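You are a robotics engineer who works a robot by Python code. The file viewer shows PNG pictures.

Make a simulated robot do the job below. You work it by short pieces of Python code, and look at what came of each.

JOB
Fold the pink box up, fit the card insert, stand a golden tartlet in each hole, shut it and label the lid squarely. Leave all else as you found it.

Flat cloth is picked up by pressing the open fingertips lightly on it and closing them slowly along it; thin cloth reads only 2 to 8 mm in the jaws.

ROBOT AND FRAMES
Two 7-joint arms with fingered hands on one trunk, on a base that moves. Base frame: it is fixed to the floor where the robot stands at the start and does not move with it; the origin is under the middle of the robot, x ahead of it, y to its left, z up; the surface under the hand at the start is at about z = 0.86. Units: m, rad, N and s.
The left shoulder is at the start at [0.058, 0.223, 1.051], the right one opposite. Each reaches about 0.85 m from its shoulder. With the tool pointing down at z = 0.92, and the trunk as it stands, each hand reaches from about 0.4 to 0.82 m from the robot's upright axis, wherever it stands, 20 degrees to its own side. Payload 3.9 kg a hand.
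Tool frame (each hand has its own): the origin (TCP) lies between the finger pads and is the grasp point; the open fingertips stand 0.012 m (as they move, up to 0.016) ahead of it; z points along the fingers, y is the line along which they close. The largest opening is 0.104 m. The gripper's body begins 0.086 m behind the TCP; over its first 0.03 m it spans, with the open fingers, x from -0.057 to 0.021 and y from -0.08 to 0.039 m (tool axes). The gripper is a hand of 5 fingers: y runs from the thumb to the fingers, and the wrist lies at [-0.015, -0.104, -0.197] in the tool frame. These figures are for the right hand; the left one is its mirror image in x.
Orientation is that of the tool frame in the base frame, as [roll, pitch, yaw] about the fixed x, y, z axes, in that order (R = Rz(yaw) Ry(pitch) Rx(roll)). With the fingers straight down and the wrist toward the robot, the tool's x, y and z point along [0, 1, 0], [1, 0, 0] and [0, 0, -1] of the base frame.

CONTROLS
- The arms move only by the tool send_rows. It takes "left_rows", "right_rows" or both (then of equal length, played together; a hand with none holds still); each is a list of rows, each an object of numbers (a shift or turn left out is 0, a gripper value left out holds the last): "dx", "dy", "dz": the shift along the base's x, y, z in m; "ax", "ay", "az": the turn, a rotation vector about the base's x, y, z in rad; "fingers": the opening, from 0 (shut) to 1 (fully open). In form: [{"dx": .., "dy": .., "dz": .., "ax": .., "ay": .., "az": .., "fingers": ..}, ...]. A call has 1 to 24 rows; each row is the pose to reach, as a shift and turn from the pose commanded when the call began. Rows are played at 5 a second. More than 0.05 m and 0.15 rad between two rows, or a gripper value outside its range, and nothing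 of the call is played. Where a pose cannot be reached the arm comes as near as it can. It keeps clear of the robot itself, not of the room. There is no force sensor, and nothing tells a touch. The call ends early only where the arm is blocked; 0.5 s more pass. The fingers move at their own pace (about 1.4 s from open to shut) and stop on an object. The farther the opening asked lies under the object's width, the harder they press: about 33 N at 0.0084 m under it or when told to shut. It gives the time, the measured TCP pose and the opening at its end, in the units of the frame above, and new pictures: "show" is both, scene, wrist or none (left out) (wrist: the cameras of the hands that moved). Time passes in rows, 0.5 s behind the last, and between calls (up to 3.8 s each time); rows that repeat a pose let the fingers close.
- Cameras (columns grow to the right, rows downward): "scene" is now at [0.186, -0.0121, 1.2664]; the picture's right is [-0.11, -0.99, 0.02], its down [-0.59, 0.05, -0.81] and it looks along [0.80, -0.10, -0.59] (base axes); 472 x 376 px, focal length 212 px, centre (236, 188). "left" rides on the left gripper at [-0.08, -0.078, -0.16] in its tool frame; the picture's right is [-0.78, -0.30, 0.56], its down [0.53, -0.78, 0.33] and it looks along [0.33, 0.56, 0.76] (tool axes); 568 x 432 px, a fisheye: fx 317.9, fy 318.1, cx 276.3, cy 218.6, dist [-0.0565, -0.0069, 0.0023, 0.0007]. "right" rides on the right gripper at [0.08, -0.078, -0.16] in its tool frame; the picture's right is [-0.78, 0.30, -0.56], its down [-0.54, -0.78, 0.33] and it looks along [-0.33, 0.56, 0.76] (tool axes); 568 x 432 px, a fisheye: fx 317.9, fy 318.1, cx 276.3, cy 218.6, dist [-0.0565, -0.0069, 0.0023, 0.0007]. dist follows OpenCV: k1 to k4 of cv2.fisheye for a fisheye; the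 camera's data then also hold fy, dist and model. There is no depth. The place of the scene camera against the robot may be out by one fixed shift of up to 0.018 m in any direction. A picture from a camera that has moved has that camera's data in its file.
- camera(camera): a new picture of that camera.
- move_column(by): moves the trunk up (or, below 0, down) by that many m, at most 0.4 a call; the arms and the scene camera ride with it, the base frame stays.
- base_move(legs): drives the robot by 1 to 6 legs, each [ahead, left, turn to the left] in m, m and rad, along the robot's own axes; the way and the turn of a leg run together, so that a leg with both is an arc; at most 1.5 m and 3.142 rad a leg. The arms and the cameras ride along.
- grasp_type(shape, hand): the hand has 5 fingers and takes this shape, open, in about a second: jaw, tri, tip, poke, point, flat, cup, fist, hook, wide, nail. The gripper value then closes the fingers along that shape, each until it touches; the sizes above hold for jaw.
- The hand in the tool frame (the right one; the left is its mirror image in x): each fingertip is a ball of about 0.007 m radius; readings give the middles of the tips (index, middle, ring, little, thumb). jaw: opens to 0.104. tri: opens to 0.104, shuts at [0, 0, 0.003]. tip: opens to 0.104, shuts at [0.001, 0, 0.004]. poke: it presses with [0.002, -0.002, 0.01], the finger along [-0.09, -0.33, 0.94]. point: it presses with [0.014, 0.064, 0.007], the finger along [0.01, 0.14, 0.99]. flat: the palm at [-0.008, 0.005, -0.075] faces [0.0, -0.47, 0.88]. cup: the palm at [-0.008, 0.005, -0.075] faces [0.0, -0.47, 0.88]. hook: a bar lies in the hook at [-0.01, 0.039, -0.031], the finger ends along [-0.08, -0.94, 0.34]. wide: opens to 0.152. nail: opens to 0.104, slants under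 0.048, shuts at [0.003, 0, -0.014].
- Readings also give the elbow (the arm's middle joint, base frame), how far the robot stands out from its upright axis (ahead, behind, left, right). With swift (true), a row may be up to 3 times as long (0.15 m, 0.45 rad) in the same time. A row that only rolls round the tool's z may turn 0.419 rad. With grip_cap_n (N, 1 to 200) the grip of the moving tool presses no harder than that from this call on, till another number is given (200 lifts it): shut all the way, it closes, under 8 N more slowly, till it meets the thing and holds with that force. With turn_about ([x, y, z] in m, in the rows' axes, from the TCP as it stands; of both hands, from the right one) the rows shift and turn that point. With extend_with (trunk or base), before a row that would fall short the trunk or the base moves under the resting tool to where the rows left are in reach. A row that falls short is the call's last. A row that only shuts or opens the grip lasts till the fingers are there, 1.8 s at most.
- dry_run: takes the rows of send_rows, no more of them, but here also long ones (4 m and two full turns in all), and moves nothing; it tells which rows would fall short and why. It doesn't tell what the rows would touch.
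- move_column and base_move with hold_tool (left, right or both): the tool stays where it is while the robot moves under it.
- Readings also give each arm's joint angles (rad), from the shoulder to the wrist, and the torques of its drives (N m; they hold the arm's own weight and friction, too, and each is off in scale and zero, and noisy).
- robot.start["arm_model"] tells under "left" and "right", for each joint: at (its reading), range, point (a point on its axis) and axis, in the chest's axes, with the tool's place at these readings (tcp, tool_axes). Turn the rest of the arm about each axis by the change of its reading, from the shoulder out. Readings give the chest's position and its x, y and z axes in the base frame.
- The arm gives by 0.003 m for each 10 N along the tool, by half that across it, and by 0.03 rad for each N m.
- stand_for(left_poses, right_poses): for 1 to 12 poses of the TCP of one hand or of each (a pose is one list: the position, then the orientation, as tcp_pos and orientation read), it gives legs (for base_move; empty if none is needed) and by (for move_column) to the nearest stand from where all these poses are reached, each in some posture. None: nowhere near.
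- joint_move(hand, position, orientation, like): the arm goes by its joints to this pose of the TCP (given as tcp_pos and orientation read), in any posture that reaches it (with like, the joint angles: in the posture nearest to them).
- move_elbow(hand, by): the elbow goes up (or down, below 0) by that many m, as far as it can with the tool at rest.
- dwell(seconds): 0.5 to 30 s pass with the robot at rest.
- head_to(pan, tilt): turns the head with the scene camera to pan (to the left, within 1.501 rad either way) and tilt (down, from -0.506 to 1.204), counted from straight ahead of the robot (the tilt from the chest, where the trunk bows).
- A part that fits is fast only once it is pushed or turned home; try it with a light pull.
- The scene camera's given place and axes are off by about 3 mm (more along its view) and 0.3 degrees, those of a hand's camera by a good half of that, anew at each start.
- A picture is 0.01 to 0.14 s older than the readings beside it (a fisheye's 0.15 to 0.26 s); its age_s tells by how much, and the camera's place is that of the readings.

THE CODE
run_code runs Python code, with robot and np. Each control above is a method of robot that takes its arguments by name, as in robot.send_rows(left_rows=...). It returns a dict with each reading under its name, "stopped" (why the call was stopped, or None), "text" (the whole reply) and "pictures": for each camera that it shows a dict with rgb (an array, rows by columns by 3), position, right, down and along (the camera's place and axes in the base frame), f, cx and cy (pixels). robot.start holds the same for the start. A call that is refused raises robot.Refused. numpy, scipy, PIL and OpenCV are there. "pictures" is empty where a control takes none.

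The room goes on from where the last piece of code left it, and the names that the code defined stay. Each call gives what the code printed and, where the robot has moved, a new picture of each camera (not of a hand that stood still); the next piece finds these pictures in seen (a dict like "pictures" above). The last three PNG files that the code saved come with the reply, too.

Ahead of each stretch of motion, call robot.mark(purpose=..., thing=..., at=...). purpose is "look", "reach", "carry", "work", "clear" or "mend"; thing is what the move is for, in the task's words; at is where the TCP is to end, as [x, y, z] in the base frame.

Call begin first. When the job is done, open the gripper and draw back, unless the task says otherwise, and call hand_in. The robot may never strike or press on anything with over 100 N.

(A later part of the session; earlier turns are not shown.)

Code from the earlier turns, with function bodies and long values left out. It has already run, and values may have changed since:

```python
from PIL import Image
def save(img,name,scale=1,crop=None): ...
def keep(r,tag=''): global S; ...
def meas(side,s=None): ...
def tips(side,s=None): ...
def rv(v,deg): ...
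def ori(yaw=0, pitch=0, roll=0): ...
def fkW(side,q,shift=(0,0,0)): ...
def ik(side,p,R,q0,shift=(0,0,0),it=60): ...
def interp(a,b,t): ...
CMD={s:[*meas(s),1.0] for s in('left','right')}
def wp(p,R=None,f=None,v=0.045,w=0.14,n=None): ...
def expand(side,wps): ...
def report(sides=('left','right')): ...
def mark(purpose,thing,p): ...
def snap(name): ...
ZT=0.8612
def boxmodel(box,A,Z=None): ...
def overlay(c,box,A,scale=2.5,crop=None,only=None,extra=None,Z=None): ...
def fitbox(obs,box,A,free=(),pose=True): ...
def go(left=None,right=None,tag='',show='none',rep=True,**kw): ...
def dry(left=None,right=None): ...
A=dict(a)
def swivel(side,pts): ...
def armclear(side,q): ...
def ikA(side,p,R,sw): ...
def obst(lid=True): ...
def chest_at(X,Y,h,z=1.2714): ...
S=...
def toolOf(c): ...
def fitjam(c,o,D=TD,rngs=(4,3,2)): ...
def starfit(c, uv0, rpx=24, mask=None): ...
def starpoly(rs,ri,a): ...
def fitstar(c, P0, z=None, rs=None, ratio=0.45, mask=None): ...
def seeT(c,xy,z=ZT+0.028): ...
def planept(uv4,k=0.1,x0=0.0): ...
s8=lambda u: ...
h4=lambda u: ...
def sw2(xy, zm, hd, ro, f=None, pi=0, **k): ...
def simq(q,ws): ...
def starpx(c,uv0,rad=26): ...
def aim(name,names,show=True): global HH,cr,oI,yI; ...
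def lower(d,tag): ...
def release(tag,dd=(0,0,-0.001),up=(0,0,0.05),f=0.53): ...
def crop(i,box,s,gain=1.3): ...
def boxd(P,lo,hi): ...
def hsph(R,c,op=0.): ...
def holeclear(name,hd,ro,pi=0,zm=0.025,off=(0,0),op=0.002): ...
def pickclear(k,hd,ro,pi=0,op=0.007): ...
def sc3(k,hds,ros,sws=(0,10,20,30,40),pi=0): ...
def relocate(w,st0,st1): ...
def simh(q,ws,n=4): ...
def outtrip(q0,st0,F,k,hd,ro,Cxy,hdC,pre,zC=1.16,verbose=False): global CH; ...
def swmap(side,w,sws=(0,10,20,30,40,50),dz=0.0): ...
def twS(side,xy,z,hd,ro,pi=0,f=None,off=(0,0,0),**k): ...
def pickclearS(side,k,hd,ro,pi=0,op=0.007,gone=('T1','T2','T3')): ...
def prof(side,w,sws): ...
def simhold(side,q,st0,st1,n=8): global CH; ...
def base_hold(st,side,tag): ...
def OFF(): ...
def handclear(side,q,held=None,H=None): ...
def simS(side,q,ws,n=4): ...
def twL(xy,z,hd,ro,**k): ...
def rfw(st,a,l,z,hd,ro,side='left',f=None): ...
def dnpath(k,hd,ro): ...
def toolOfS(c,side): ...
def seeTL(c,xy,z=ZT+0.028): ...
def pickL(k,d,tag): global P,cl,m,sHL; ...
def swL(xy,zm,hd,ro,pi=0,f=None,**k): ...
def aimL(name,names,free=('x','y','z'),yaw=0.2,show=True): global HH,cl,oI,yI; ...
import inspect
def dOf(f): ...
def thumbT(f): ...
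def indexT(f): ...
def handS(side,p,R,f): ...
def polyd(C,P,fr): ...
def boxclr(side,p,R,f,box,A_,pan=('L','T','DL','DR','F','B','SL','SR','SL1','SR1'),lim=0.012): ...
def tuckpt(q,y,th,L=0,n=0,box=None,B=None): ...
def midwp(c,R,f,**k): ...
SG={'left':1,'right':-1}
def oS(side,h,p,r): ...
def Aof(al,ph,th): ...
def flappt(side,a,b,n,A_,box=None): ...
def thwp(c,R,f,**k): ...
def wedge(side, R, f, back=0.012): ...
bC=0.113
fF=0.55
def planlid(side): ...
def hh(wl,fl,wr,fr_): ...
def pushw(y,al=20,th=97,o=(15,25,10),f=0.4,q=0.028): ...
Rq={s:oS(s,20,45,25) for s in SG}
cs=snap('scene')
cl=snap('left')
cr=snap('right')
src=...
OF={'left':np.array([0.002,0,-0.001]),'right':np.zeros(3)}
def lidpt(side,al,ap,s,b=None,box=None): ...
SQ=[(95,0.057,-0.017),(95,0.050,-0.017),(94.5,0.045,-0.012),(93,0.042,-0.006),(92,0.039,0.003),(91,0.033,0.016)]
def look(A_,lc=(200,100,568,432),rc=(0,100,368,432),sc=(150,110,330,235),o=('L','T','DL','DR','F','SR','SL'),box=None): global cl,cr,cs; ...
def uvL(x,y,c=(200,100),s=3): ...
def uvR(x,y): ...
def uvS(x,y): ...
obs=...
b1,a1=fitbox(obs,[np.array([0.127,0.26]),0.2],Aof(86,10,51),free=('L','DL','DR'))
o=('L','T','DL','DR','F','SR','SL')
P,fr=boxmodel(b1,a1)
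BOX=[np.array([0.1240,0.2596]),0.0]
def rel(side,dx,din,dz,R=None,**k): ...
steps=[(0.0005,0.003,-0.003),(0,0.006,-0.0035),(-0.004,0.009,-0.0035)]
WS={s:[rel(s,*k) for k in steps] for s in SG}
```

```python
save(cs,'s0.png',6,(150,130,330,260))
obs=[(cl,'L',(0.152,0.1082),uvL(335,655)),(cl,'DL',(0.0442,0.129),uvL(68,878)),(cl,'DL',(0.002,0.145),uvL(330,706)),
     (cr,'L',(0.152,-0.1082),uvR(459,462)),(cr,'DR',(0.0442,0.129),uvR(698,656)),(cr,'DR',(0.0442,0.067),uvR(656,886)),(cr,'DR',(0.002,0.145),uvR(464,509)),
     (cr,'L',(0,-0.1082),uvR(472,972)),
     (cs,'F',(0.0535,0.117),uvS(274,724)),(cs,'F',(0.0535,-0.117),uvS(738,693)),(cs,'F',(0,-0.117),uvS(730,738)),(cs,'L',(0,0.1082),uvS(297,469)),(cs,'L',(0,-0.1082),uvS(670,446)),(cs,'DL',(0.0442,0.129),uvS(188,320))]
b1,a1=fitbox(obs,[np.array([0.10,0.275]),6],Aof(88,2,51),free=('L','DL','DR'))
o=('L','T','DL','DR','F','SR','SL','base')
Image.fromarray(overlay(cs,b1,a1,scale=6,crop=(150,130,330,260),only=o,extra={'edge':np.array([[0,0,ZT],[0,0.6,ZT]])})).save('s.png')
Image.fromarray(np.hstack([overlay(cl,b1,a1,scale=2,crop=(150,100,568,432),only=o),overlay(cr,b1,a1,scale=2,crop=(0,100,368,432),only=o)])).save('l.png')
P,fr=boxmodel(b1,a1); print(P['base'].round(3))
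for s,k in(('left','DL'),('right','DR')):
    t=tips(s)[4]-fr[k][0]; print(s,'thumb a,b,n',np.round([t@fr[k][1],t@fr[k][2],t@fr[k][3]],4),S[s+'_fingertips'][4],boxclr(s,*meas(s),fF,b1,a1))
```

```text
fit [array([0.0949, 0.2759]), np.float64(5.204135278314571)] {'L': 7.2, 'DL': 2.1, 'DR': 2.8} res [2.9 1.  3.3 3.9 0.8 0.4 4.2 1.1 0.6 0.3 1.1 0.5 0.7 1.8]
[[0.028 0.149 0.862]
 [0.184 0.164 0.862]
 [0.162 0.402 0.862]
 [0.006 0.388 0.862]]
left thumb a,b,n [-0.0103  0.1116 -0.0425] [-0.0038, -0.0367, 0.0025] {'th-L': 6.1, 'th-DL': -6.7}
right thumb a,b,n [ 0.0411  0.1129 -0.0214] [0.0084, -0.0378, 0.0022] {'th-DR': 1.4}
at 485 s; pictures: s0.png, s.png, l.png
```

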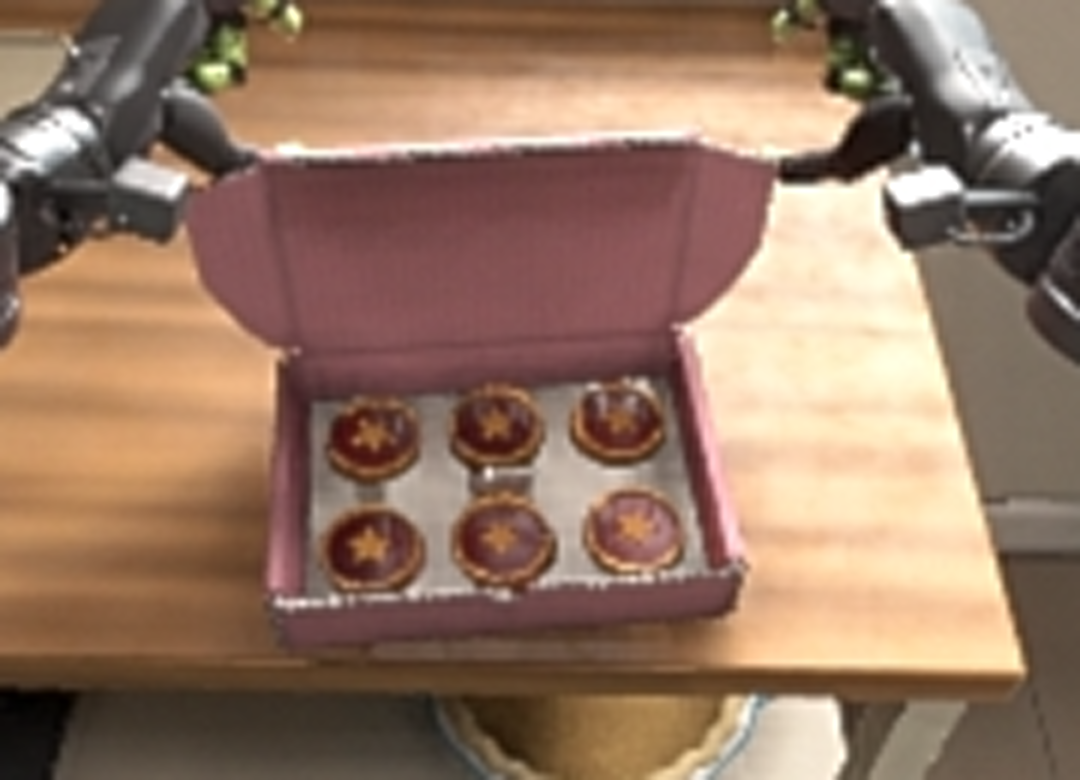

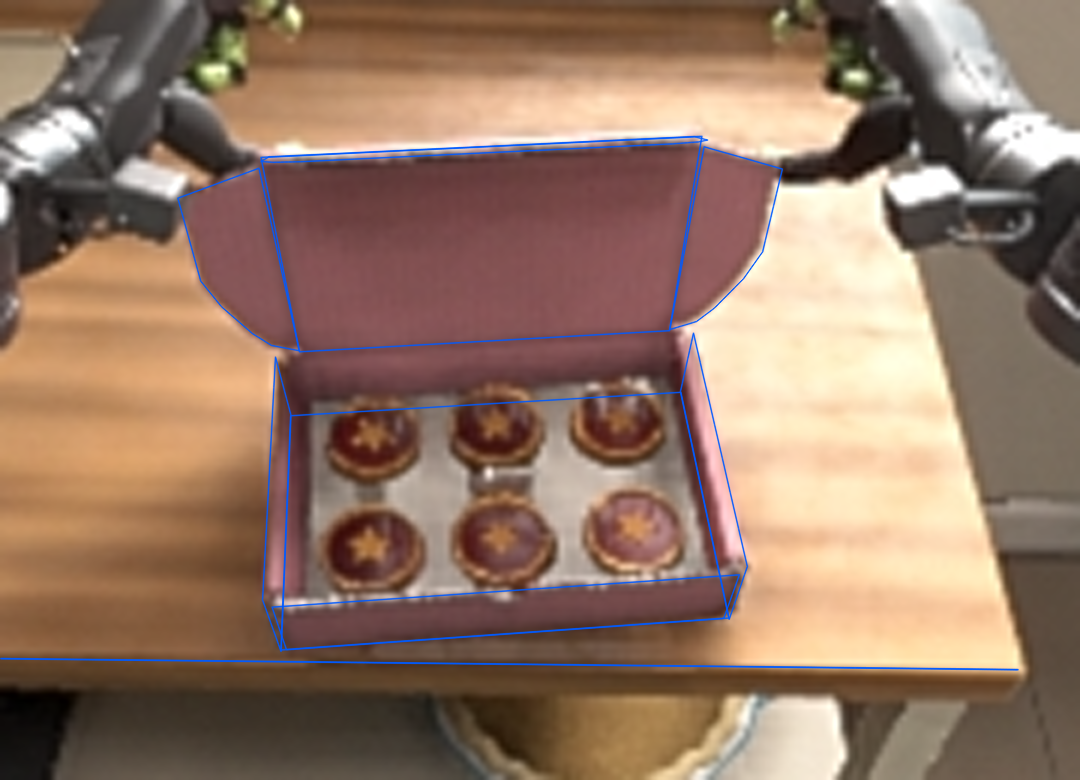

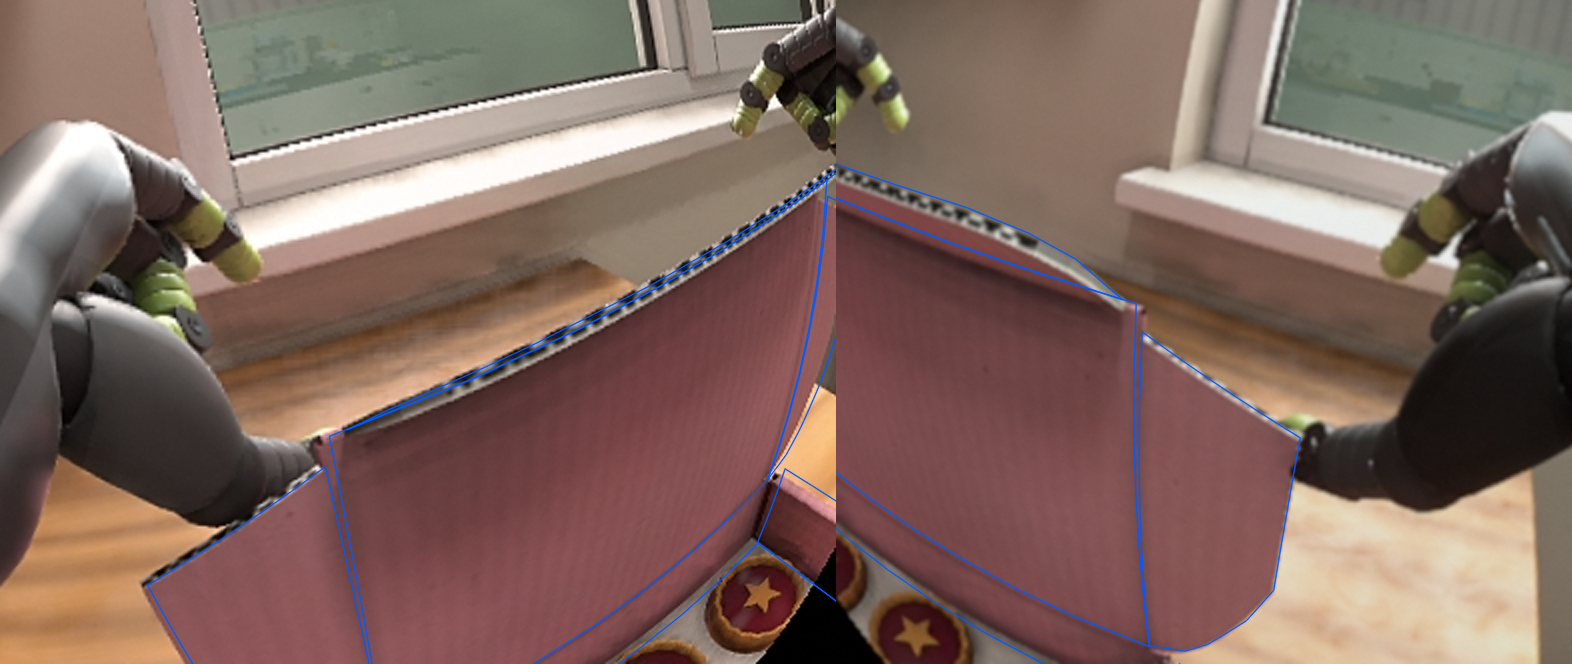

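```python
BOX=[np.array([0.0949,0.2759]),5.2]; A.update(L=3,DL=1,DR=1)
def oP(side,th,ps,ro,yaw=0): return rv([0,0,1],yaw)@rv([0,1,0],ps)@ori(SG[side]*th,0,-SG[side]*ro)
def ixwp(c,R,f,**k): return wp(c-R@indexT(f),R,f,**k)
BT=[np.array([0.132,0.264]),0.0]
bP=0.123
def seqP(side,ro):
    W=[]
    A_=Aof(92,1,51); W.append((midwp(flappt(side,0.029,bP,0,A_),oP(side,0,2,ro,BOX[1]),0.0),BOX,A_))
    A_=Aof(97,0,51); W.append((midwp(flappt(side,0.029,bP,0,A_,BT),oP(side,0,5,ro),0.0),BT,A_))
    for al,ph,th,a in((95,25,25,0.029),(94,50,35,0.027)):
        A_=Aof(al,ph,51); W.append((midwp(flappt(side,a,bP,0,A_,BT),oP(side,th,3,ro),0.0),BT,A_))
    for al,ph,th,ps,a,f,T in((92,75,35,3,0.023,0.15,51),(88,100,32,6,0.02,0.4,51),(70,100,30,15,0.02,0.7,51),(55,100,30,22,0.02,0.72,51),(45,100,30,25,0.02,0.72,51),(35,100,30,25,0.02,0.72,51),(24,100,30,25,0.02,0.72,51),(24,100,28,26,0.02,0.45,51),(22,100,30,11,0.02,0.3,95),(13,100,30,2,0.02,0.3,95)):
        A_=Aof(al,ph,T); W.append((ixwp(flappt(side,a,bP,-0.007,A_,BT),oP(side,th,ps,ro),f),BT,A_))
    return W
OB=obst(False)
for ro in(45,58):
  for side in SG:
    q=np.array(S[side+'_joint angles']); print(side,ro)
    W=seqP(side,ro)
    for w,b,A_ in W:
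        r=simS(side,q,[w]); q=r[0]
        if side=='left': print(' ',int(180-85-A_['L']),A_['DL'],A_['T'],w['p'].round(3),q.round(2),r[1:4],r[5],boxclr(side,w['p'],w['R'],w['f'],b,A_,lim=0.008),hh(w,w['f'],seqP('right',ro)[[x[0] is w for x in W].index(True)][0],w['f']))
        else: print(' ',q.round(2),r[2:4],r[5])
```

```text
left 45
  92 1 51 [0.169 0.423 1.041] [ 1.92  0.78 -2.44  1.67  0.82 -0.    2.05] ({'card': 0.085}, 0.12, 0.0) 36 {'idx-DL': -1.1, 'th-DL': -1.9} 0.258
  97 0 51 [0.231 0.404 1.04 ] [ 1.85  0.54 -2.47  1.27  0.23  0.3   2.76] ({'card': 0.053}, 0.08, 0.0) 44 {'idx-DL': -1.1, 'th-DL': -2.0} 0.258
  95 25 51 [0.213 0.401 1.042] [ 1.73  0.73 -2.12  1.68  0.63 -0.51  2.37] ({'card': 0.073}, 0.06, 0.0) 23 {'idx-DL': -1.1, 'th-DL': -2.0} 0.246
  94 50 51 [0.202 0.392 1.042] [ 1.69  0.71 -2.04  1.78  0.54 -0.8   2.55] ({}, 0.45, 0.0) 19 {'idx-DL': -1.3, 'th-DL': -2.1} 0.215
  92 75 51 [0.186 0.379 1.043] [ 1.69  0.7  -2.03  1.85  0.51 -0.86  2.59] ({}, 0.41, 0.0) 19 {'idx-DL': -0.8, 'th-DL': 6.8} 0.189
  88 100 51 [0.165 0.364 1.043] [ 1.72  0.7  -2.04  1.89  0.59 -0.84  2.55] ({}, 0.42, 0.0) 19 {'idx-DL': -0.7} 0.148
  70 100 51 [0.117 0.357 1.037] [ 1.78  0.72 -2.08  1.99  0.81 -0.85  2.46] ({}, 0.48, 0.0) 20 {'idx-DL': -0.7} 0.12
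  55 100 51 [0.092 0.356 1.022] [ 1.8   0.72 -2.1   2.    0.95 -0.85  2.41] ({}, 0.47, 0.0) 21 {'curl-T': 7.6, 'idx-DL': -0.7} 0.118
  45 100 51 [0.078 0.356 1.007] [ 1.78  0.72 -2.11  2.    0.99 -0.85  2.4 ] ({}, 0.46, 0.0) 21 {'curl-T': 5.6, 'idx-DL': -0.7} 0.118
  35 100 51 [0.067 0.356 0.988] [ 1.73  0.72 -2.12  2.03  0.9  -0.85  2.46] ({}, 0.45, 0.0) 21 {'idx-DL': -0.8} 0.118
  24 100 51 [0.059 0.356 0.966] [ 1.68  0.72 -2.13  2.03  0.81 -0.85  2.51] ({}, 0.44, 0.0) 21 {'idx-DL': -0.8} 0.118
  24 100 51 [0.07  0.364 0.961] [ 1.68  0.73 -2.15  1.97  0.88 -0.76  2.41] ({}, 0.42, 0.0) 22 {'th-T': -1.5, 'idx-DL': -0.8} 0.15
  22 100 95 [0.073 0.367 0.949] [ 1.48  0.79 -2.07  2.06  0.32 -0.92  2.68] ({}, 0.32, 0.0) 16 {'th-T': 3.1, 'idx-DL': -0.8} 0.162
  13 100 95 [0.07  0.367 0.926] [ 1.18  0.83 -1.88  2.05 -0.02 -1.    2.68] ({}, 0.32, 0.0) 7 {'th-T': 3.1, 'idx-DL': -0.8, 'th-F': -0.1, 'idx-SL': 3.8, 'idx-SL1': -0.7} 0.162
right 45
  [ 1.54  0.8  -1.85  1.48  1.97 -0.36  0.59] (0.62, 0.0) 12
  [ 1.53  0.75 -1.83  1.32  2.03 -0.42  0.59] (0.72, 0.0) 12
  [ 1.58  0.8  -1.89  1.71  0.66 -0.62  2.22] (0.39, 0.0) 13
  [ 1.54  0.76 -1.83  1.81  0.53 -0.9   2.43] (0.57, 0.0) 10
  [ 1.53  0.76 -1.83  1.87  0.5  -0.96  2.48] (0.53, 0.0) 9
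  [ 1.56  0.75 -1.84  1.91  0.58 -0.96  2.43] (0.54, 0.0) 9
  [ 1.6   0.78 -1.85  2.01  0.78 -0.99  2.37] (0.51, 0.0) 10
  [ 1.61  0.78 -1.86  2.02  0.92 -1.01  2.33] (0.49, 0.0) 10
  [ 1.59  0.78 -1.87  2.02  0.94 -1.01  2.33] (0.49, 0.0) 10
  [ 1.55  0.79 -1.89  2.05  0.87 -1.    2.38] (0.47, 0.0) 10
  [ 1.5   0.78 -1.91  2.05  0.79 -0.99  2.42] (0.46, 0.0) 11
  [ 1.5   0.8  -1.92  1.99  0.86 -0.91  2.32] (0.48, 0.0) 12
  [ 1.35  0.82 -1.91  2.08  0.33 -1.    2.59] (0.41, 0.0) 9
  [ 1.15  0.83 -1.86  2.07 -0.02 -1.05  2.68] (0.32, 0.0) 6
left 58
  92 1 51 [0.169 0.423 1.04 ] [ 1.65  0.92 -2.13  1.61  0.43  0.11  2.36] ({'card': 0.066}, 0.43, 0.0) 23 {'idx-DL': -1.1, 'th-DL': -1.9} 0.258
  97 0 51 [0.231 0.404 1.039] [ 1.67  0.65 -2.25  1.22  0.33  0.39  2.63] ({'card': 0.021}, 0.31, 0.0) 33 {'idx-DL': -1.1, 'th-DL': -2.0} 0.258
  95 25 51 [0.213 0.401 1.041] [ 1.49  0.84 -1.88  1.69  0.28 -0.42  2.6 ] ({'card': 0.046}, 0.37, 0.0) 13 {'idx-DL': -1.1, 'th-DL': -2.0} 0.246
  94 50 51 [0.202 0.392 1.042] [ 1.39  0.82 -1.76  1.81  0.22 -0.74  2.68] ({'card': 0.119}, 0.33, 0.0) 7 {'idx-DL': -1.3, 'th-DL': -2.1} 0.226
  92 75 51 [0.185 0.38  1.042] [ 1.36  0.82 -1.72  1.88  0.2  -0.81  2.68] ({}, 0.32, 0.0) 5 {'idx-DL': -0.7, 'th-DL': 6.8} 0.192
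  88 100 51 [0.165 0.364 1.042] [ 1.38  0.83 -1.74  1.93  0.29 -0.81  2.63] ({}, 0.34, 0.0) 5 {'idx-DL': -0.6} 0.148
  70 100 51 [0.116 0.357 1.036] [ 1.45  0.87 -1.79  2.05  0.5  -0.85  2.56] ({}, 0.39, 0.0) 7 {'idx-DL': -0.6} 0.12
  55 100 51 [0.091 0.357 1.021] [ 1.48  0.88 -1.81  2.08  0.64 -0.87  2.53] ({}, 0.44, 0.0) 7 {'idx-DL': -0.7} 0.118
  45 100 51 [0.078 0.357 1.006] [ 1.46  0.88 -1.83  2.09  0.67 -0.87  2.52] ({}, 0.43, 0.0) 8 {'idx-DL': -0.7} 0.118
  35 100 51 [0.067 0.357 0.988] [ 1.41  0.88 -1.84  2.1   0.59 -0.87  2.57] ({}, 0.41, 0.0) 8 {'idx-DL': -0.7} 0.118
  24 100 51 [0.059 0.357 0.965] [ 1.35  0.88 -1.85  2.09  0.51 -0.86  2.61] ({}, 0.4, 0.0) 8 {'idx-DL': -0.7} 0.118
  24 100 51 [0.07  0.365 0.961] [ 1.37  0.89 -1.87  2.03  0.58 -0.76  2.53] ({}, 0.41, 0.0) 9 {'th-T': -1.5, 'idx-DL': -0.7} 0.15
  22 100 95 [0.073 0.368 0.948] [ 1.05  0.92 -1.67  2.07  0.04 -0.84  2.68] ({}, 0.32, 0.0) 2 {'th-T': 3.1, 'idx-DL': -0.7} 0.162
  13 100 95 [0.07  0.368 0.926] [ 0.7   0.89 -1.42  2.01 -0.3  -0.8   2.68] ({}, 0.32, 0.0) -8 {'th-T': 3.1, 'idx-DL': -0.7, 'th-F': -0.1, 'idx-SL': 2.6, 'idx-SL1': -0.8} 0.162
right 58
  [ 1.69  0.73 -2.25  1.41  0.47  0.32  2.38] (0.31, 0.0) 31
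  [ 1.68  0.69 -2.25  1.27  0.35  0.34  2.6 ] (0.31, 0.0) 32
  [ 1.46  0.87 -1.84  1.72  0.28 -0.46  2.6 ] (0.38, 0.0) 11
  [ 1.36  0.84 -1.73  1.84  0.21 -0.79  2.68] (0.32, 0.0) 6
  [ 1.33  0.84 -1.7   1.9   0.19 -0.86  2.68] (0.32, 0.0) 4
  [ 1.35  0.84 -1.71  1.95  0.28 -0.85  2.63] (0.34, 0.0) 4
  [ 1.41  0.88 -1.74  2.07  0.48 -0.9   2.57] (0.39, 0.0) 5
  [ 1.43  0.89 -1.77  2.1   0.62 -0.92  2.54] (0.41, 0.0) 5
  [ 1.42  0.89 -1.78  2.11  0.65 -0.92  2.54] (0.41, 0.0) 6
  [ 1.37  0.89 -1.79  2.12  0.57 -0.92  2.58] (0.39, 0.0) 6
  [ 1.31  0.89 -1.8   2.11  0.49 -0.91  2.62] (0.38, 0.0) 6
  [ 1.33  0.9  -1.82  2.05  0.55 -0.81  2.55] (0.4, 0.0) 7
  [ 1.01  0.92 -1.63  2.08  0.03 -0.89  2.68] (0.32, 0.0) 0
  [ 0.67  0.89 -1.4   2.03 -0.31 -0.84  2.68] (0.32, 0.0) -9
at 485 s; pictures: none, as the robot has not moved
```

```python
BT=[np.array([0.126,0.262]),0.0]
def seqP(side,ro,ro2=None):
    W=[]; ro2=ro2 or ro
    A_=Aof(92,1,51); W.append((midwp(flappt(side,0.029,bP,0,A_),oP(side,0,2,ro,BOX[1]),0.0),BOX,A_))
    A_=Aof(97,3,51); W.append((midwp(flappt(side,0.029,bP,0,A_,BT),oP(side,5,5,ro),0.0),BT,A_))
    for al,ph,th,a in((95,25,25,0.029),(94,50,33,0.027)):
        A_=Aof(al,ph,51); W.append((midwp(flappt(side,a,bP,0,A_,BT),oP(side,th,3,ro),0.0),BT,A_))
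    for al,ph,th,ps,a,f,T in((88,100,28,6,0.02,0.4,51),(65,100,24,18,0.02,0.7,51),(45,100,24,25,0.02,0.72,51),(24,100,26,26,0.02,0.45,51),(22,100,28,12,0.02,0.3,95),(14,100,28,5,0.02,0.3,95)):
        A_=Aof(al,ph,T); W.append((ixwp(flappt(side,a,bP,-0.007,A_,BT),oP(side,th,ps,ro2),f),BT,A_))
    return W
for z in (1.2714,1.2,1.14):
  CH=None if z>1.27 else chest_at(-0.3837,0.2582,1.0,z)
  for ro,ro2 in((25,35),(35,45),(45,55)):
    for side in SG:
        q=ik(side,*meas(side),S[side+'_joint angles'])[0]; o=[]; cd=9; bc={}
        W=seqP(side,ro,ro2); W2=seqP('right',ro,ro2)
        for w,b,A_ in W:
            r=simS(side,q,[w]); q=r[0]; o.append((r[2],round(float(q[5]),2),r[5])); cd=min(cd,r[1].get('card',9))
            for k,v in boxclr(side,w['p'],w['R'],w['f'],b,A_,lim=0.008).items():
                if k[:4] in('curl','body','cam-'): bc[k]=min(bc.get(k,99),v)
        print(z,ro,side,o,cd,bc,min(hh(a[0],a[0]['f'],b[0],a[0]['f']) for a,b in zip(W,W2)) if side=='left' else '')
CH=None
```

```text
1.2714 25 left [(0.33, -0.49, 27), (0.34, -0.51, 28), (0.33, -0.73, 31), (0.35, -0.89, 31), (0.37, -0.81, 26), (0.36, -0.77, 28), (0.34, -0.78, 28), (0.33, -0.78, 28), (0.34, -0.92, 24), (0.32, -1.01, 22)] 0.117 {} 0.115
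1.2714 25 right [(0.82, -0.73, 4), (0.9, -0.8, 4), (0.86, -1.03, 5), (0.81, -1.18, 5), (0.64, -1.08, 3), (0.57, -1.11, 3), (0.55, -1.13, 4), (0.56, -1.09, 5), (0.45, -1.11, 4), (0.43, -1.12, 4)] 9 {} 
1.2714 35 left [(0.33, -0.31, 26), (0.33, -0.38, 26), (0.33, -0.64, 25), (0.44, -0.84, 23), (0.47, -0.77, 19), (0.44, -0.72, 22), (0.41, -0.72, 23), (0.4, -0.72, 23), (0.34, -0.88, 17), (0.32, -0.95, 11)] 0.1 {} 0.134
1.2714 35 right [(0.78, -0.51, 9), (0.74, -0.55, 11), (0.69, -0.81, 11), (0.73, -1.0, 10), (0.59, -0.89, 7), (0.5, -0.9, 8), (0.48, -0.91, 9), (0.49, -0.89, 10), (0.42, -0.96, 8), (0.38, -0.99, 7)] 9 {} 
1.2714 45 left [(0.12, -0.0, 36), (0.05, 0.16, 45), (0.06, -0.55, 20), (0.51, -0.79, 17), (0.37, -0.71, 12), (0.4, -0.67, 16), (0.45, -0.67, 17), (0.44, -0.69, 17), (0.32, -0.82, 7), (0.32, -0.83, 0)] 0.072 {} 0.134
1.2714 45 right [(0.59, -0.36, 12), (0.53, -0.28, 21), (0.33, -0.64, 12), (0.6, -0.87, 10), (0.46, -0.78, 7), (0.45, -0.76, 9), (0.43, -0.77, 10), (0.43, -0.77, 10), (0.32, -0.86, 6), (0.32, -0.86, -1)] 9 {} 
1.2 25 left [(0.39, -0.62, 24), (0.4, -0.66, 24), (0.33, -0.78, 32), (0.34, -0.92, 33), (0.35, -0.83, 29), (0.37, -0.83, 28), (0.37, -0.85, 28), (0.33, -0.83, 29), (0.33, -0.94, 26), (0.3, -1.04, 24)] 0.117 {} 0.115
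1.2 25 right [(0.71, -0.93, -3), (0.93, -0.99, -2), (0.81, -1.18, 1), (0.69, -1.32, 1), (0.58, -1.22, -1), (0.52, -1.27, -1), (0.49, -1.3, -1), (0.48, -1.26, 0), (0.33, -1.25, 1), (0.28, -1.25, 1)] 9 {} 
1.2 35 left [(0.33, -0.43, 24), (0.36, -0.51, 24), (0.33, -0.66, 29), (0.35, -0.83, 29), (0.38, -0.76, 24), (0.37, -0.72, 26), (0.34, -0.73, 26), (0.34, -0.75, 26), (0.3, -0.9, 22), (0.27, -1.01, 15)] 0.1 {} 0.134
1.2 35 right [(0.72, -0.76, -2), (0.94, -0.81, -1), (0.74, -1.0, 2), (0.67, -1.16, 2), (0.51, -1.05, 0), (0.43, -1.1, 0), (0.4, -1.12, 1), (0.4, -1.09, 2), (0.28, -1.1, 2), (0.25, -1.1, 2)] 9 {} 
1.2 45 left [(0.0, 0.06, 40), (0.0, 0.21, 47), (0.0, -0.56, 25), (0.41, -0.78, 23), (0.38, -0.73, 18), (0.4, -0.67, 20), (0.36, -0.68, 22), (0.36, -0.7, 21), (0.27, -0.89, 11), (0.27, -0.93, 5)] 0.096 {} 0.134
1.2 45 right [(0.73, -0.6, 0), (0.95, -0.61, 2), (0.69, -0.8, 4), (0.6, -1.0, 3), (0.46, -0.9, 1), (0.37, -0.92, 2), (0.33, -0.95, 3), (0.33, -0.93, 4), (0.25, -0.97, 3), (0.25, -0.97, 3)] 9 {} 
1.14 25 left [(0.52, -0.78, 18), (0.53, -0.81, 19), (0.42, -0.9, 28), (0.41, -1.0, 31), (0.42, -0.9, 27), (0.45, -0.95, 25), (0.46, -0.98, 25), (0.4, -0.93, 27), (0.29, -0.95, 28), (0.21, -1.04, 26)] 0.117 {} 0.115
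1.14 25 right [(0.64, -1.08, -8), (0.87, -1.14, -7), (0.7, -1.31, -3), (0.57, -1.43, -2), (0.56, -1.33, -4), (0.51, -1.41, -5), (0.48, -1.43, -4), (0.43, -1.39, -3), (0.26, -1.36, -1), (0.19, -1.35, -1)] 9 {} 
1.14 35 left [(0.48, -0.61, 17), (0.5, -0.66, 18), (0.34, -0.71, 29), (0.34, -0.85, 31), (0.36, -0.77, 26), (0.37, -0.77, 26), (0.36, -0.8, 26), (0.33, -0.79, 27), (0.22, -0.9, 24), (0.16, -1.02, 18)] 0.1 {} 0.134
1.14 35 right [(0.65, -0.93, -8), (0.9, -0.98, -7), (0.71, -1.14, -3), (0.65, -1.29, -2), (0.48, -1.18, -4), (0.42, -1.24, -4), (0.38, -1.27, -4), (0.34, -1.24, -2), (0.19, -1.22, -1), (0.14, -1.2, -1)] 9 {} 
1.14 45 left [(0.41, -0.42, 18), (0.44, -0.51, 18), (0.33, -0.58, 26), (0.36, -0.78, 26), (0.4, -0.72, 21), (0.36, -0.68, 22), (0.32, -0.7, 23), (0.29, -0.72, 23), (0.17, -0.91, 14), (0.15, -0.99, 8)] 0.072 {} 0.134
1.14 45 right [(0.66, -0.79, -8), (0.9, -0.81, -7), (0.65, -0.97, -3), (0.56, -1.14, -3), (0.42, -1.02, -4), (0.34, -1.08, -4), (0.29, -1.11, -3), (0.26, -1.09, -2), (0.15, -1.08, -1), (0.12, -1.06, -1)] 9 {}
at 485 s; pictures: none, as the robot has not moved
```

```python
roP=34
A7={**A,'L':7,'DL':2,'DR':2}; A3={**A,'L':3,'DL':1,'DR':1}
WM={}
for s in SG:
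    Rp=oP(s,0,2,roP,BOX[1]); Ri=lambda t:interp((np.zeros(3),CMD[s][1]),(np.zeros(3),Rp),t)[1]
    pts=[((0.012,0.116,-0.049),0.03,0.55),((0.042,0.126,-0.044),0.15,0.55),((0.066,0.14,-0.02),0.45,0.5),((0.062,0.148,0.016),0.8,0.42)] if s=='left' else [((0.052,0.116,-0.024),0.03,0.55),((0.064,0.126,-0.023),0.15,0.55),((0.070,0.14,-0.012),0.45,0.5),((0.062,0.148,0.016),0.8,0.42)]
    WM[s]=[thwp(flappt(s,*k,A7),Ri(t),f,v=0.04) for k,t,f in pts]+[midwp(flappt(s,0.042,0.145,0,A3),Rp,0.36,v=0.03)]
    print(s,boxclr(s,*CMD[s],BOX,A7))
    for x in expand(s,WM[s]): print('  ',x[0].round(3),boxclr(s,*x,BOX,A7),boxclr(s,*x,BOX,A3))
    print(simS(s,S[s+'_joint angles'],WM[s]))
dry(left=WM['left'],right=WM['right'])
```

```text
left {'th-L': 9.8, 'th-DL': -4.1}
   [0.238 0.412 1.058] {'th-DL': 5.0} {'th-DL': -1.3}
   [0.231 0.441 1.065] {} {'th-DL': 10.2}
   [0.218 0.452 1.068] {} {}
   [0.205 0.463 1.071] {} {}
   [0.186 0.458 1.07 ] {} {}
   [0.168 0.454 1.069] {} {}
   [0.168 0.445 1.066] {} {}
   [0.169 0.435 1.063] {} {}
(array([ 1.9114,  0.844 , -2.2302,  1.7018,  1.4211, -0.359 ,  1.2985]), {'card': 0.066}, 0.32, 0.0, -0.24, 25)
right {'th-DR': 2.0}
   [0.237 0.122 1.057] {'th-DR': 4.7} {'th-DR': 2.1}
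   [0.238 0.11  1.064] {} {}
   [0.234 0.108 1.067] {} {}
   [0.229 0.105 1.07 ] {} {}
   [0.214 0.109 1.069] {} {}
   [0.199 0.113 1.069] {} {}
   [0.198 0.122 1.066] {} {}
   [0.196 0.132 1.063] {} {}
(array([ 1.6289,  0.7949, -1.8294,  1.5211,  1.648 , -0.5376,  0.8382]), {}, 0.71, 0.0, -0.35, 11)
left every row is in reach
right every row is in reach
at 485 s; pictures: scene
```

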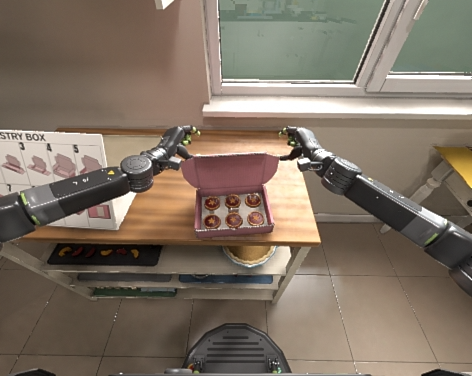

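```python
mark('mend','side flaps of the lid',WM['left'][-1]['p'])
go(left=WM['left'],right=WM['right'],tag='toFlapPinch')
look(A3,lc=(200,100,568,432),rc=(0,100,368,432),sc=(150,120,330,250))
print(S['left_fingertips'],S['right_fingertips'])
```

```text
toFlapPinch rows 8 t 487.5
left tcp [0.1646 0.4329 1.0642] meas-cmd mm [-4.2 -2.5  0.9] rot deg [ 0.2 -0.3 -0. ] w 0.0363 q [2.121, 0.712, -2.552, 1.74, 1.361, -0.161, 1.525] elbow [-0.15  0.69  1.39]
   tips [[0.1907, 0.4327, 1.0606], [0.1585, 0.466, 1.0988], [0.1534, 0.483, 1.096], [0.1523, 0.4964, 1.0958], [0.1382, 0.4289, 1.0627]]
right tcp [0.1957 0.1324 1.0619] meas-cmd mm [-0.6  0.1 -1.4] rot deg [ 0.1 -0.1  0. ] w 0.0379 q [1.656, 0.805, -1.861, 1.546, 1.641, -0.522, 0.862] elbow [-0.13 -0.18  1.29]
   tips [[0.2218, 0.1387, 1.0571], [0.1957, 0.0981, 1.0967], [0.1934, 0.0806, 1.0938], [0.1945, 0.0667, 1.0928], [0.1682, 0.1316, 1.0602]]
[[-0.0005, 0.0261, 0.0038], [0.0087, -0.0041, -0.0473], [0.0247, -0.0075, -0.0546], [0.036, -0.0074, -0.0619], [0.0, -0.0266, 0.0028]] [[0.001, 0.0267, 0.0054], [-0.0089, -0.0042, -0.0479], [-0.0249, -0.008, -0.055], [-0.037, -0.0082, -0.062], [-0.0001, -0.0274, 0.0031]]
at 488 s; pictures: scene, right, left, s.png, l.png, r.png
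```

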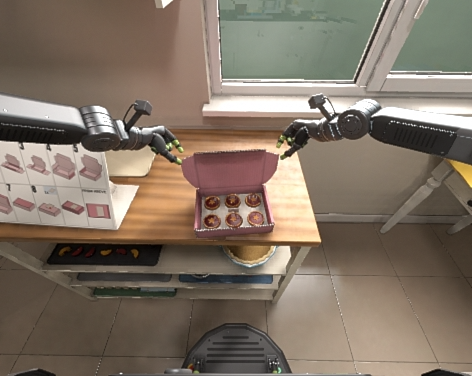

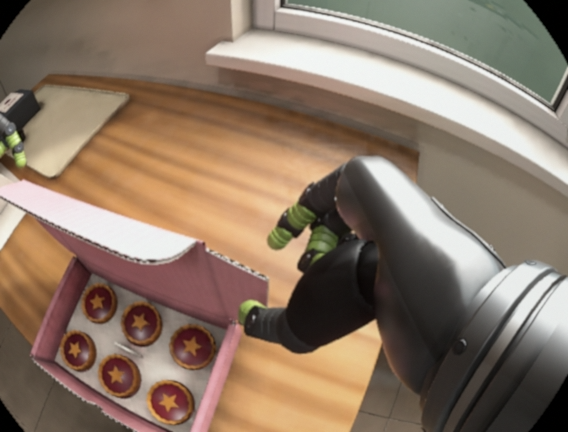

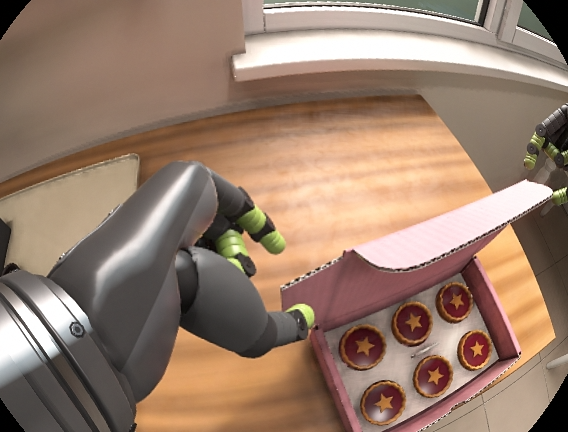

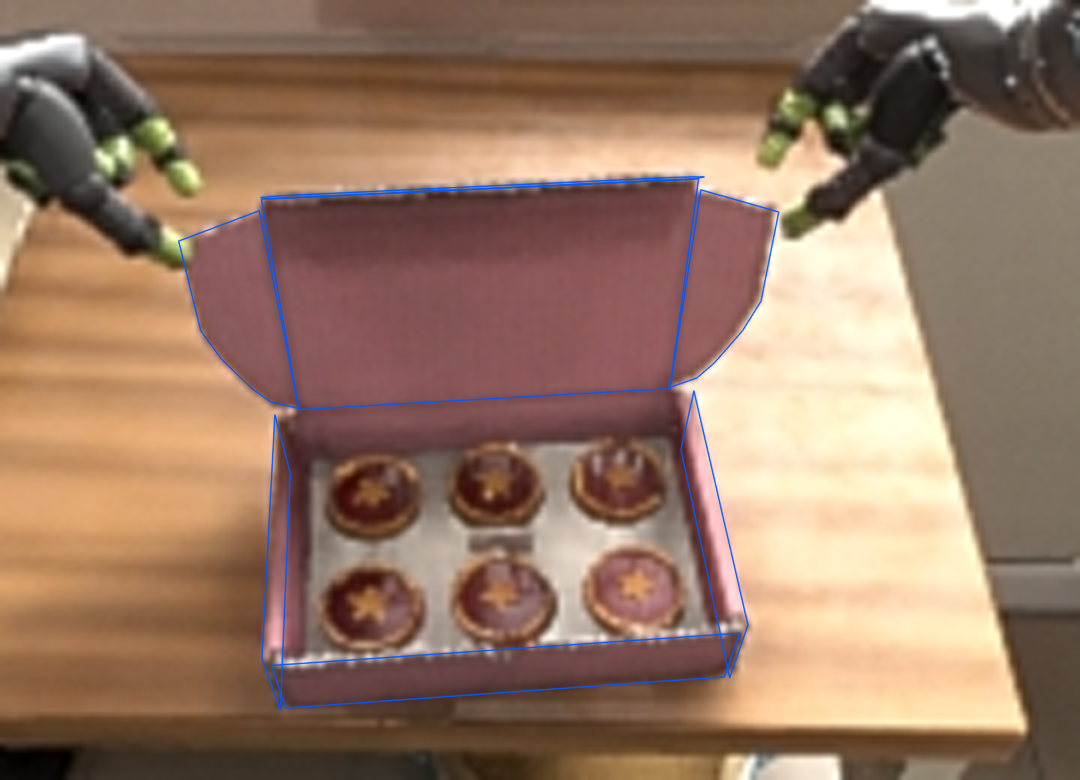

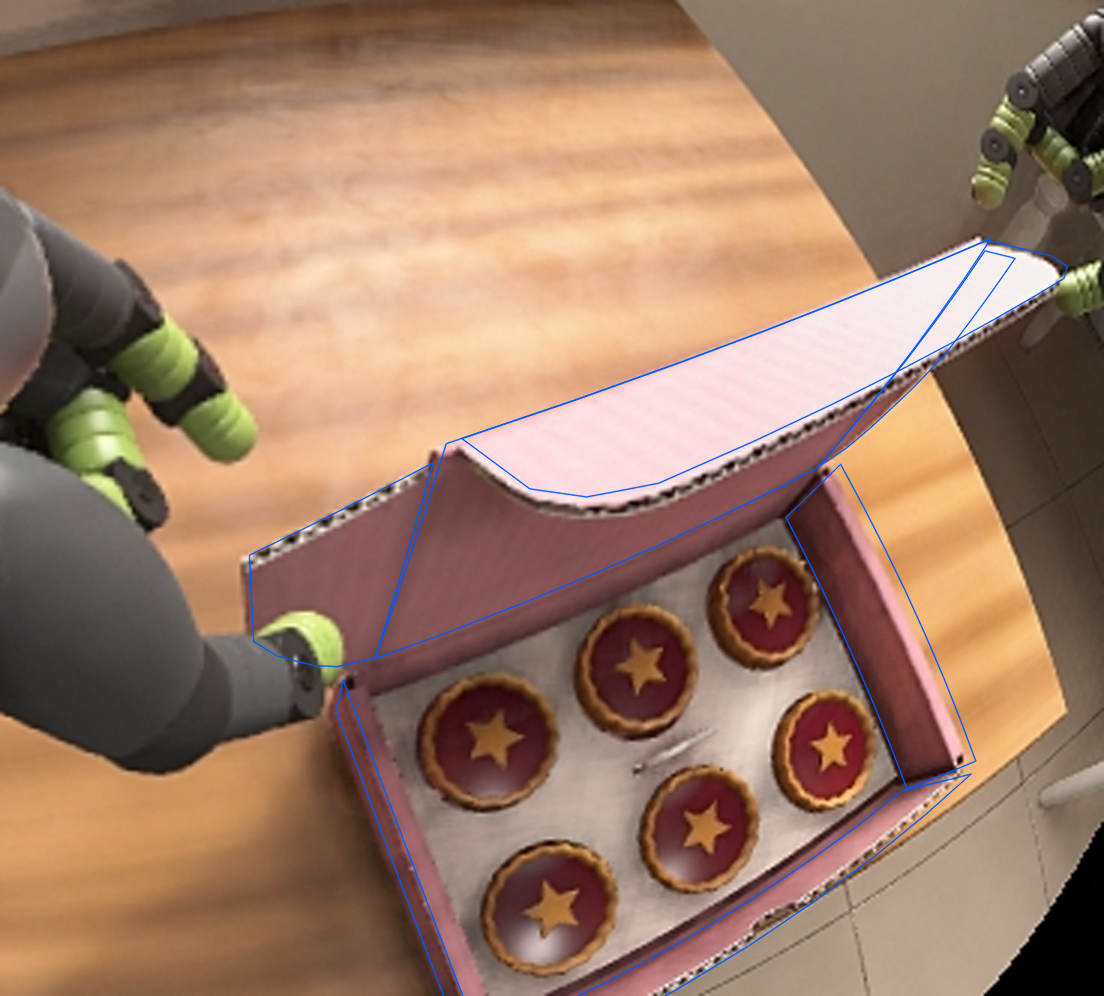

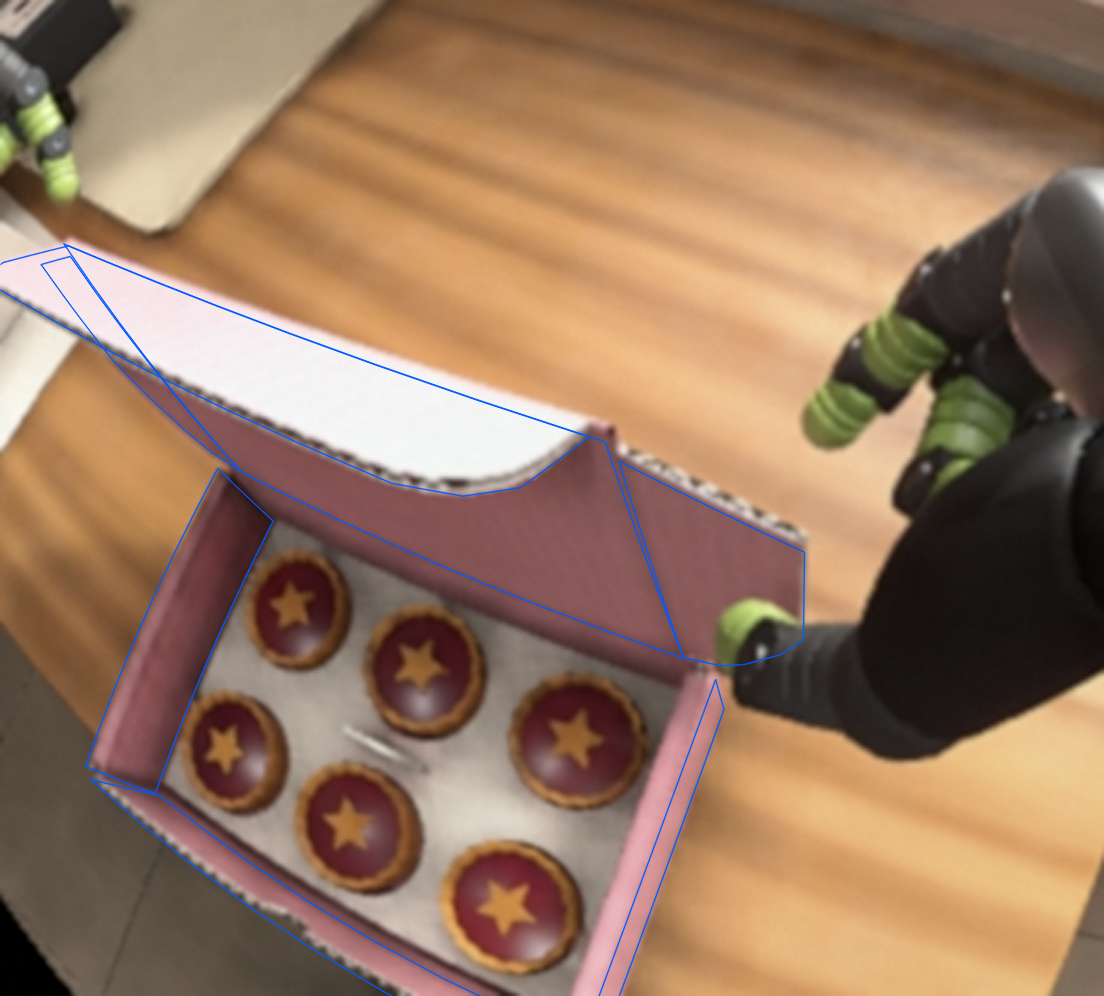

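```python
print(swivel('left',fkW('left',np.array(S['left_joint angles']))[2]))
for sw in (40,30,22,15,8,0,-10):
    for m,q in ikA('left',CMD['left'][0],CMD['left'][1],sw)[:2]:
        if m<0: continue
        o=[]; qq=q; cd=9
        for w,b,A_ in seqP('left',34,42):
            r=simS('left',qq,[w]); qq=r[0]; o.append((r[2],round(float(qq[5]),2),r[5])); cd=min(cd,r[1].get('card',9))
        print(sw,round(m,2),q.round(2),fkW('left',q)[2][3].round(2),armclear('left',q)[0]['card'],o[:5],cd)
W=[w for w,b,A_ in seqP('left',34,42)]
dry(left=W,right=[w for w,b,A_ in seqP('right',34,42)])
```

```text
40.30222635612376
40 0.11 [-1.04  2.43  0.6   1.71  1.52 -0.16  1.37] [-0.15  0.69  1.39] 0.094 [(0.04, -0.16, 40), (0.0, -0.21, 41), (0.0, 0.37, 64), (0.0, 0.52, 63), (0.0, 0.55, 58)] -0.006
40 0.11 [-1.04  2.43  0.6   1.71 -1.62  0.16 -1.77] [-0.15  0.69  1.39] 0.094 [(0.04, 0.16, 40), (0.0, 0.21, 41), (0.0, -0.32, 57), (0.0, -0.49, 54), (0.0, -0.52, 50)] 0.01
30 0.23 [ 1.99  0.81 -2.34  1.71  1.46 -0.3   1.32] [-0.16  0.71  1.36] 0.094 [(0.33, -0.34, 25), (0.34, -0.4, 26), (0.33, -0.65, 26), (0.42, -0.84, 24), (0.45, -0.79, 21)] 0.096
30 0.23 [ 1.99  0.81 -2.34  1.71 -1.68  0.3  -1.82] [-0.16  0.71  1.36] 0.094 [(0.33, 0.34, 25), (0.34, 0.4, 26), (0.33, 0.65, 26), (0.42, 0.84, 24), (0.4, 0.79, 21)] 0.096
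22 0.41 [ 1.87  0.87 -2.16  1.71  1.41 -0.4   1.27] [-0.16  0.72  1.33] 0.094 [(0.41, -0.38, 23), (0.41, -0.42, 24), (0.34, -0.65, 26), (0.42, -0.85, 24), (0.46, -0.79, 20)] 0.096
22 0.41 [ 1.87  0.87 -2.16  1.71 -1.73  0.4  -1.87] [-0.16  0.72  1.33] 0.094 [(0.41, 0.38, 23), (0.41, 0.42, 24), (0.34, 0.65, 26), (0.42, 0.85, 24), (0.4, 0.79, 20)] 0.096
15 0.59 [ 1.74  0.91 -1.98  1.71  1.37 -0.5   1.23] [-0.17  0.73  1.3 ] 0.094 [(0.59, -0.47, 16), (0.58, -0.5, 17), (0.53, -0.73, 18), (0.58, -0.92, 17), (0.6, -0.85, 14)] 0.096
15 0.59 [ 1.74  0.91 -1.98  1.71 -1.77  0.5  -1.91] [-0.17  0.73  1.3 ] 0.094 [(0.59, 0.47, 16), (0.58, 0.5, 17), (0.53, 0.73, 18), (0.51, 0.92, 17), (0.4, 0.85, 14)] 0.096
8 0.79 [ 1.6   0.94 -1.78  1.71  1.33 -0.59  1.19] [-0.17  0.74  1.28] 0.094 [(0.78, -0.56, 9), (0.78, -0.6, 9), (0.73, -0.81, 10), (0.76, -0.99, 9), (0.62, -0.91, 7)] 0.096
8 0.79 [ 1.6   0.94 -1.78  1.71 -1.81  0.59 -1.95] [-0.17  0.74  1.28] 0.094 [(0.78, 0.56, 9), (0.78, 0.6, 9), (0.59, 0.81, 10), (0.48, 0.99, 9), (0.4, 0.91, 7)] 0.096
0 0.81 [ 1.43  0.95 -1.54  1.71  1.28 -0.7   1.15] [-0.18  0.74  1.25] 0.094 [(0.81, -0.66, 1), (0.88, -0.71, -1), (0.84, -0.91, 0), (0.77, -1.08, -1), (0.62, -1.0, -2)] 0.096
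0 0.81 [ 1.43  0.95 -1.54  1.71 -1.86  0.7  -2.  ] [-0.18  0.74  1.25] 0.094 [(0.81, 0.66, 1), (0.88, 0.71, -1), (0.55, 0.91, 0), (0.44, 1.08, -1), (0.39, 1.0, -2)] 0.096
-10 0.81 [ 1.22  0.93 -1.25  1.71  1.22 -0.83  1.08] [-0.18  0.73  1.21] 0.094 [(0.81, -0.79, -10), (0.88, -0.84, -12), (0.84, -1.02, -11), (0.77, -1.19, -12), (0.62, -1.1, -13)] 0.096
-10 0.81 [ 1.22  0.93 -1.25  1.71 -1.93  0.83 -2.06] [-0.18  0.73  1.21] 0.094 [(0.81, 0.79, -10), (0.84, 0.84, -12), (0.5, 1.02, -11), (0.37, 1.19, -12), (0.36, 1.1, -13)] 0.096
left every row is in reach
right every row is in reach
at 488 s; pictures: scene
```

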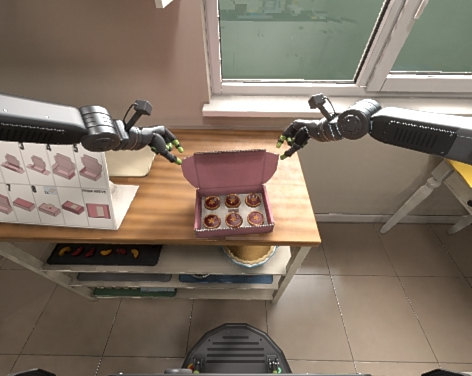

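```python
mark('mend','side flaps of the lid',CMD['left'][0])
keep(robot.move_elbow(hand='left',by=-0.115),'elbowL'); report()
look(A3,lc=(200,100,568,432),rc=(0,100,368,432),sc=(150,120,330,250))
```

```text
left tcp [0.1648 0.4325 1.0641] meas-cmd mm [-3.9 -2.9  0.8] rot deg [ 0.2 -0.3 -0. ] w 0.0363 q [1.606, 0.948, -1.787, 1.737, 1.278, -0.588, 1.243] elbow [-0.17  0.74  1.28]
   tips [[0.191, 0.4323, 1.0605], [0.1587, 0.4656, 1.0987], [0.1537, 0.4826, 1.0959], [0.1526, 0.496, 1.0957], [0.1384, 0.4285, 1.0626]]
right tcp [0.196  0.1326 1.0616] meas-cmd mm [-0.4  0.2 -1.7] rot deg [ 0.1 -0.1  0. ] w 0.0379 q [1.649, 0.801, -1.864, 1.545, 1.637, -0.515, 0.862] elbow [-0.12 -0.18  1.29]
   tips [[0.2221, 0.1388, 1.0568], [0.196, 0.0982, 1.0964], [0.1937, 0.0807, 1.0935], [0.1948, 0.0668, 1.0925], [0.1684, 0.1317, 1.0599]]
at 489 s; pictures: scene, s.png, l.png, r.png
```

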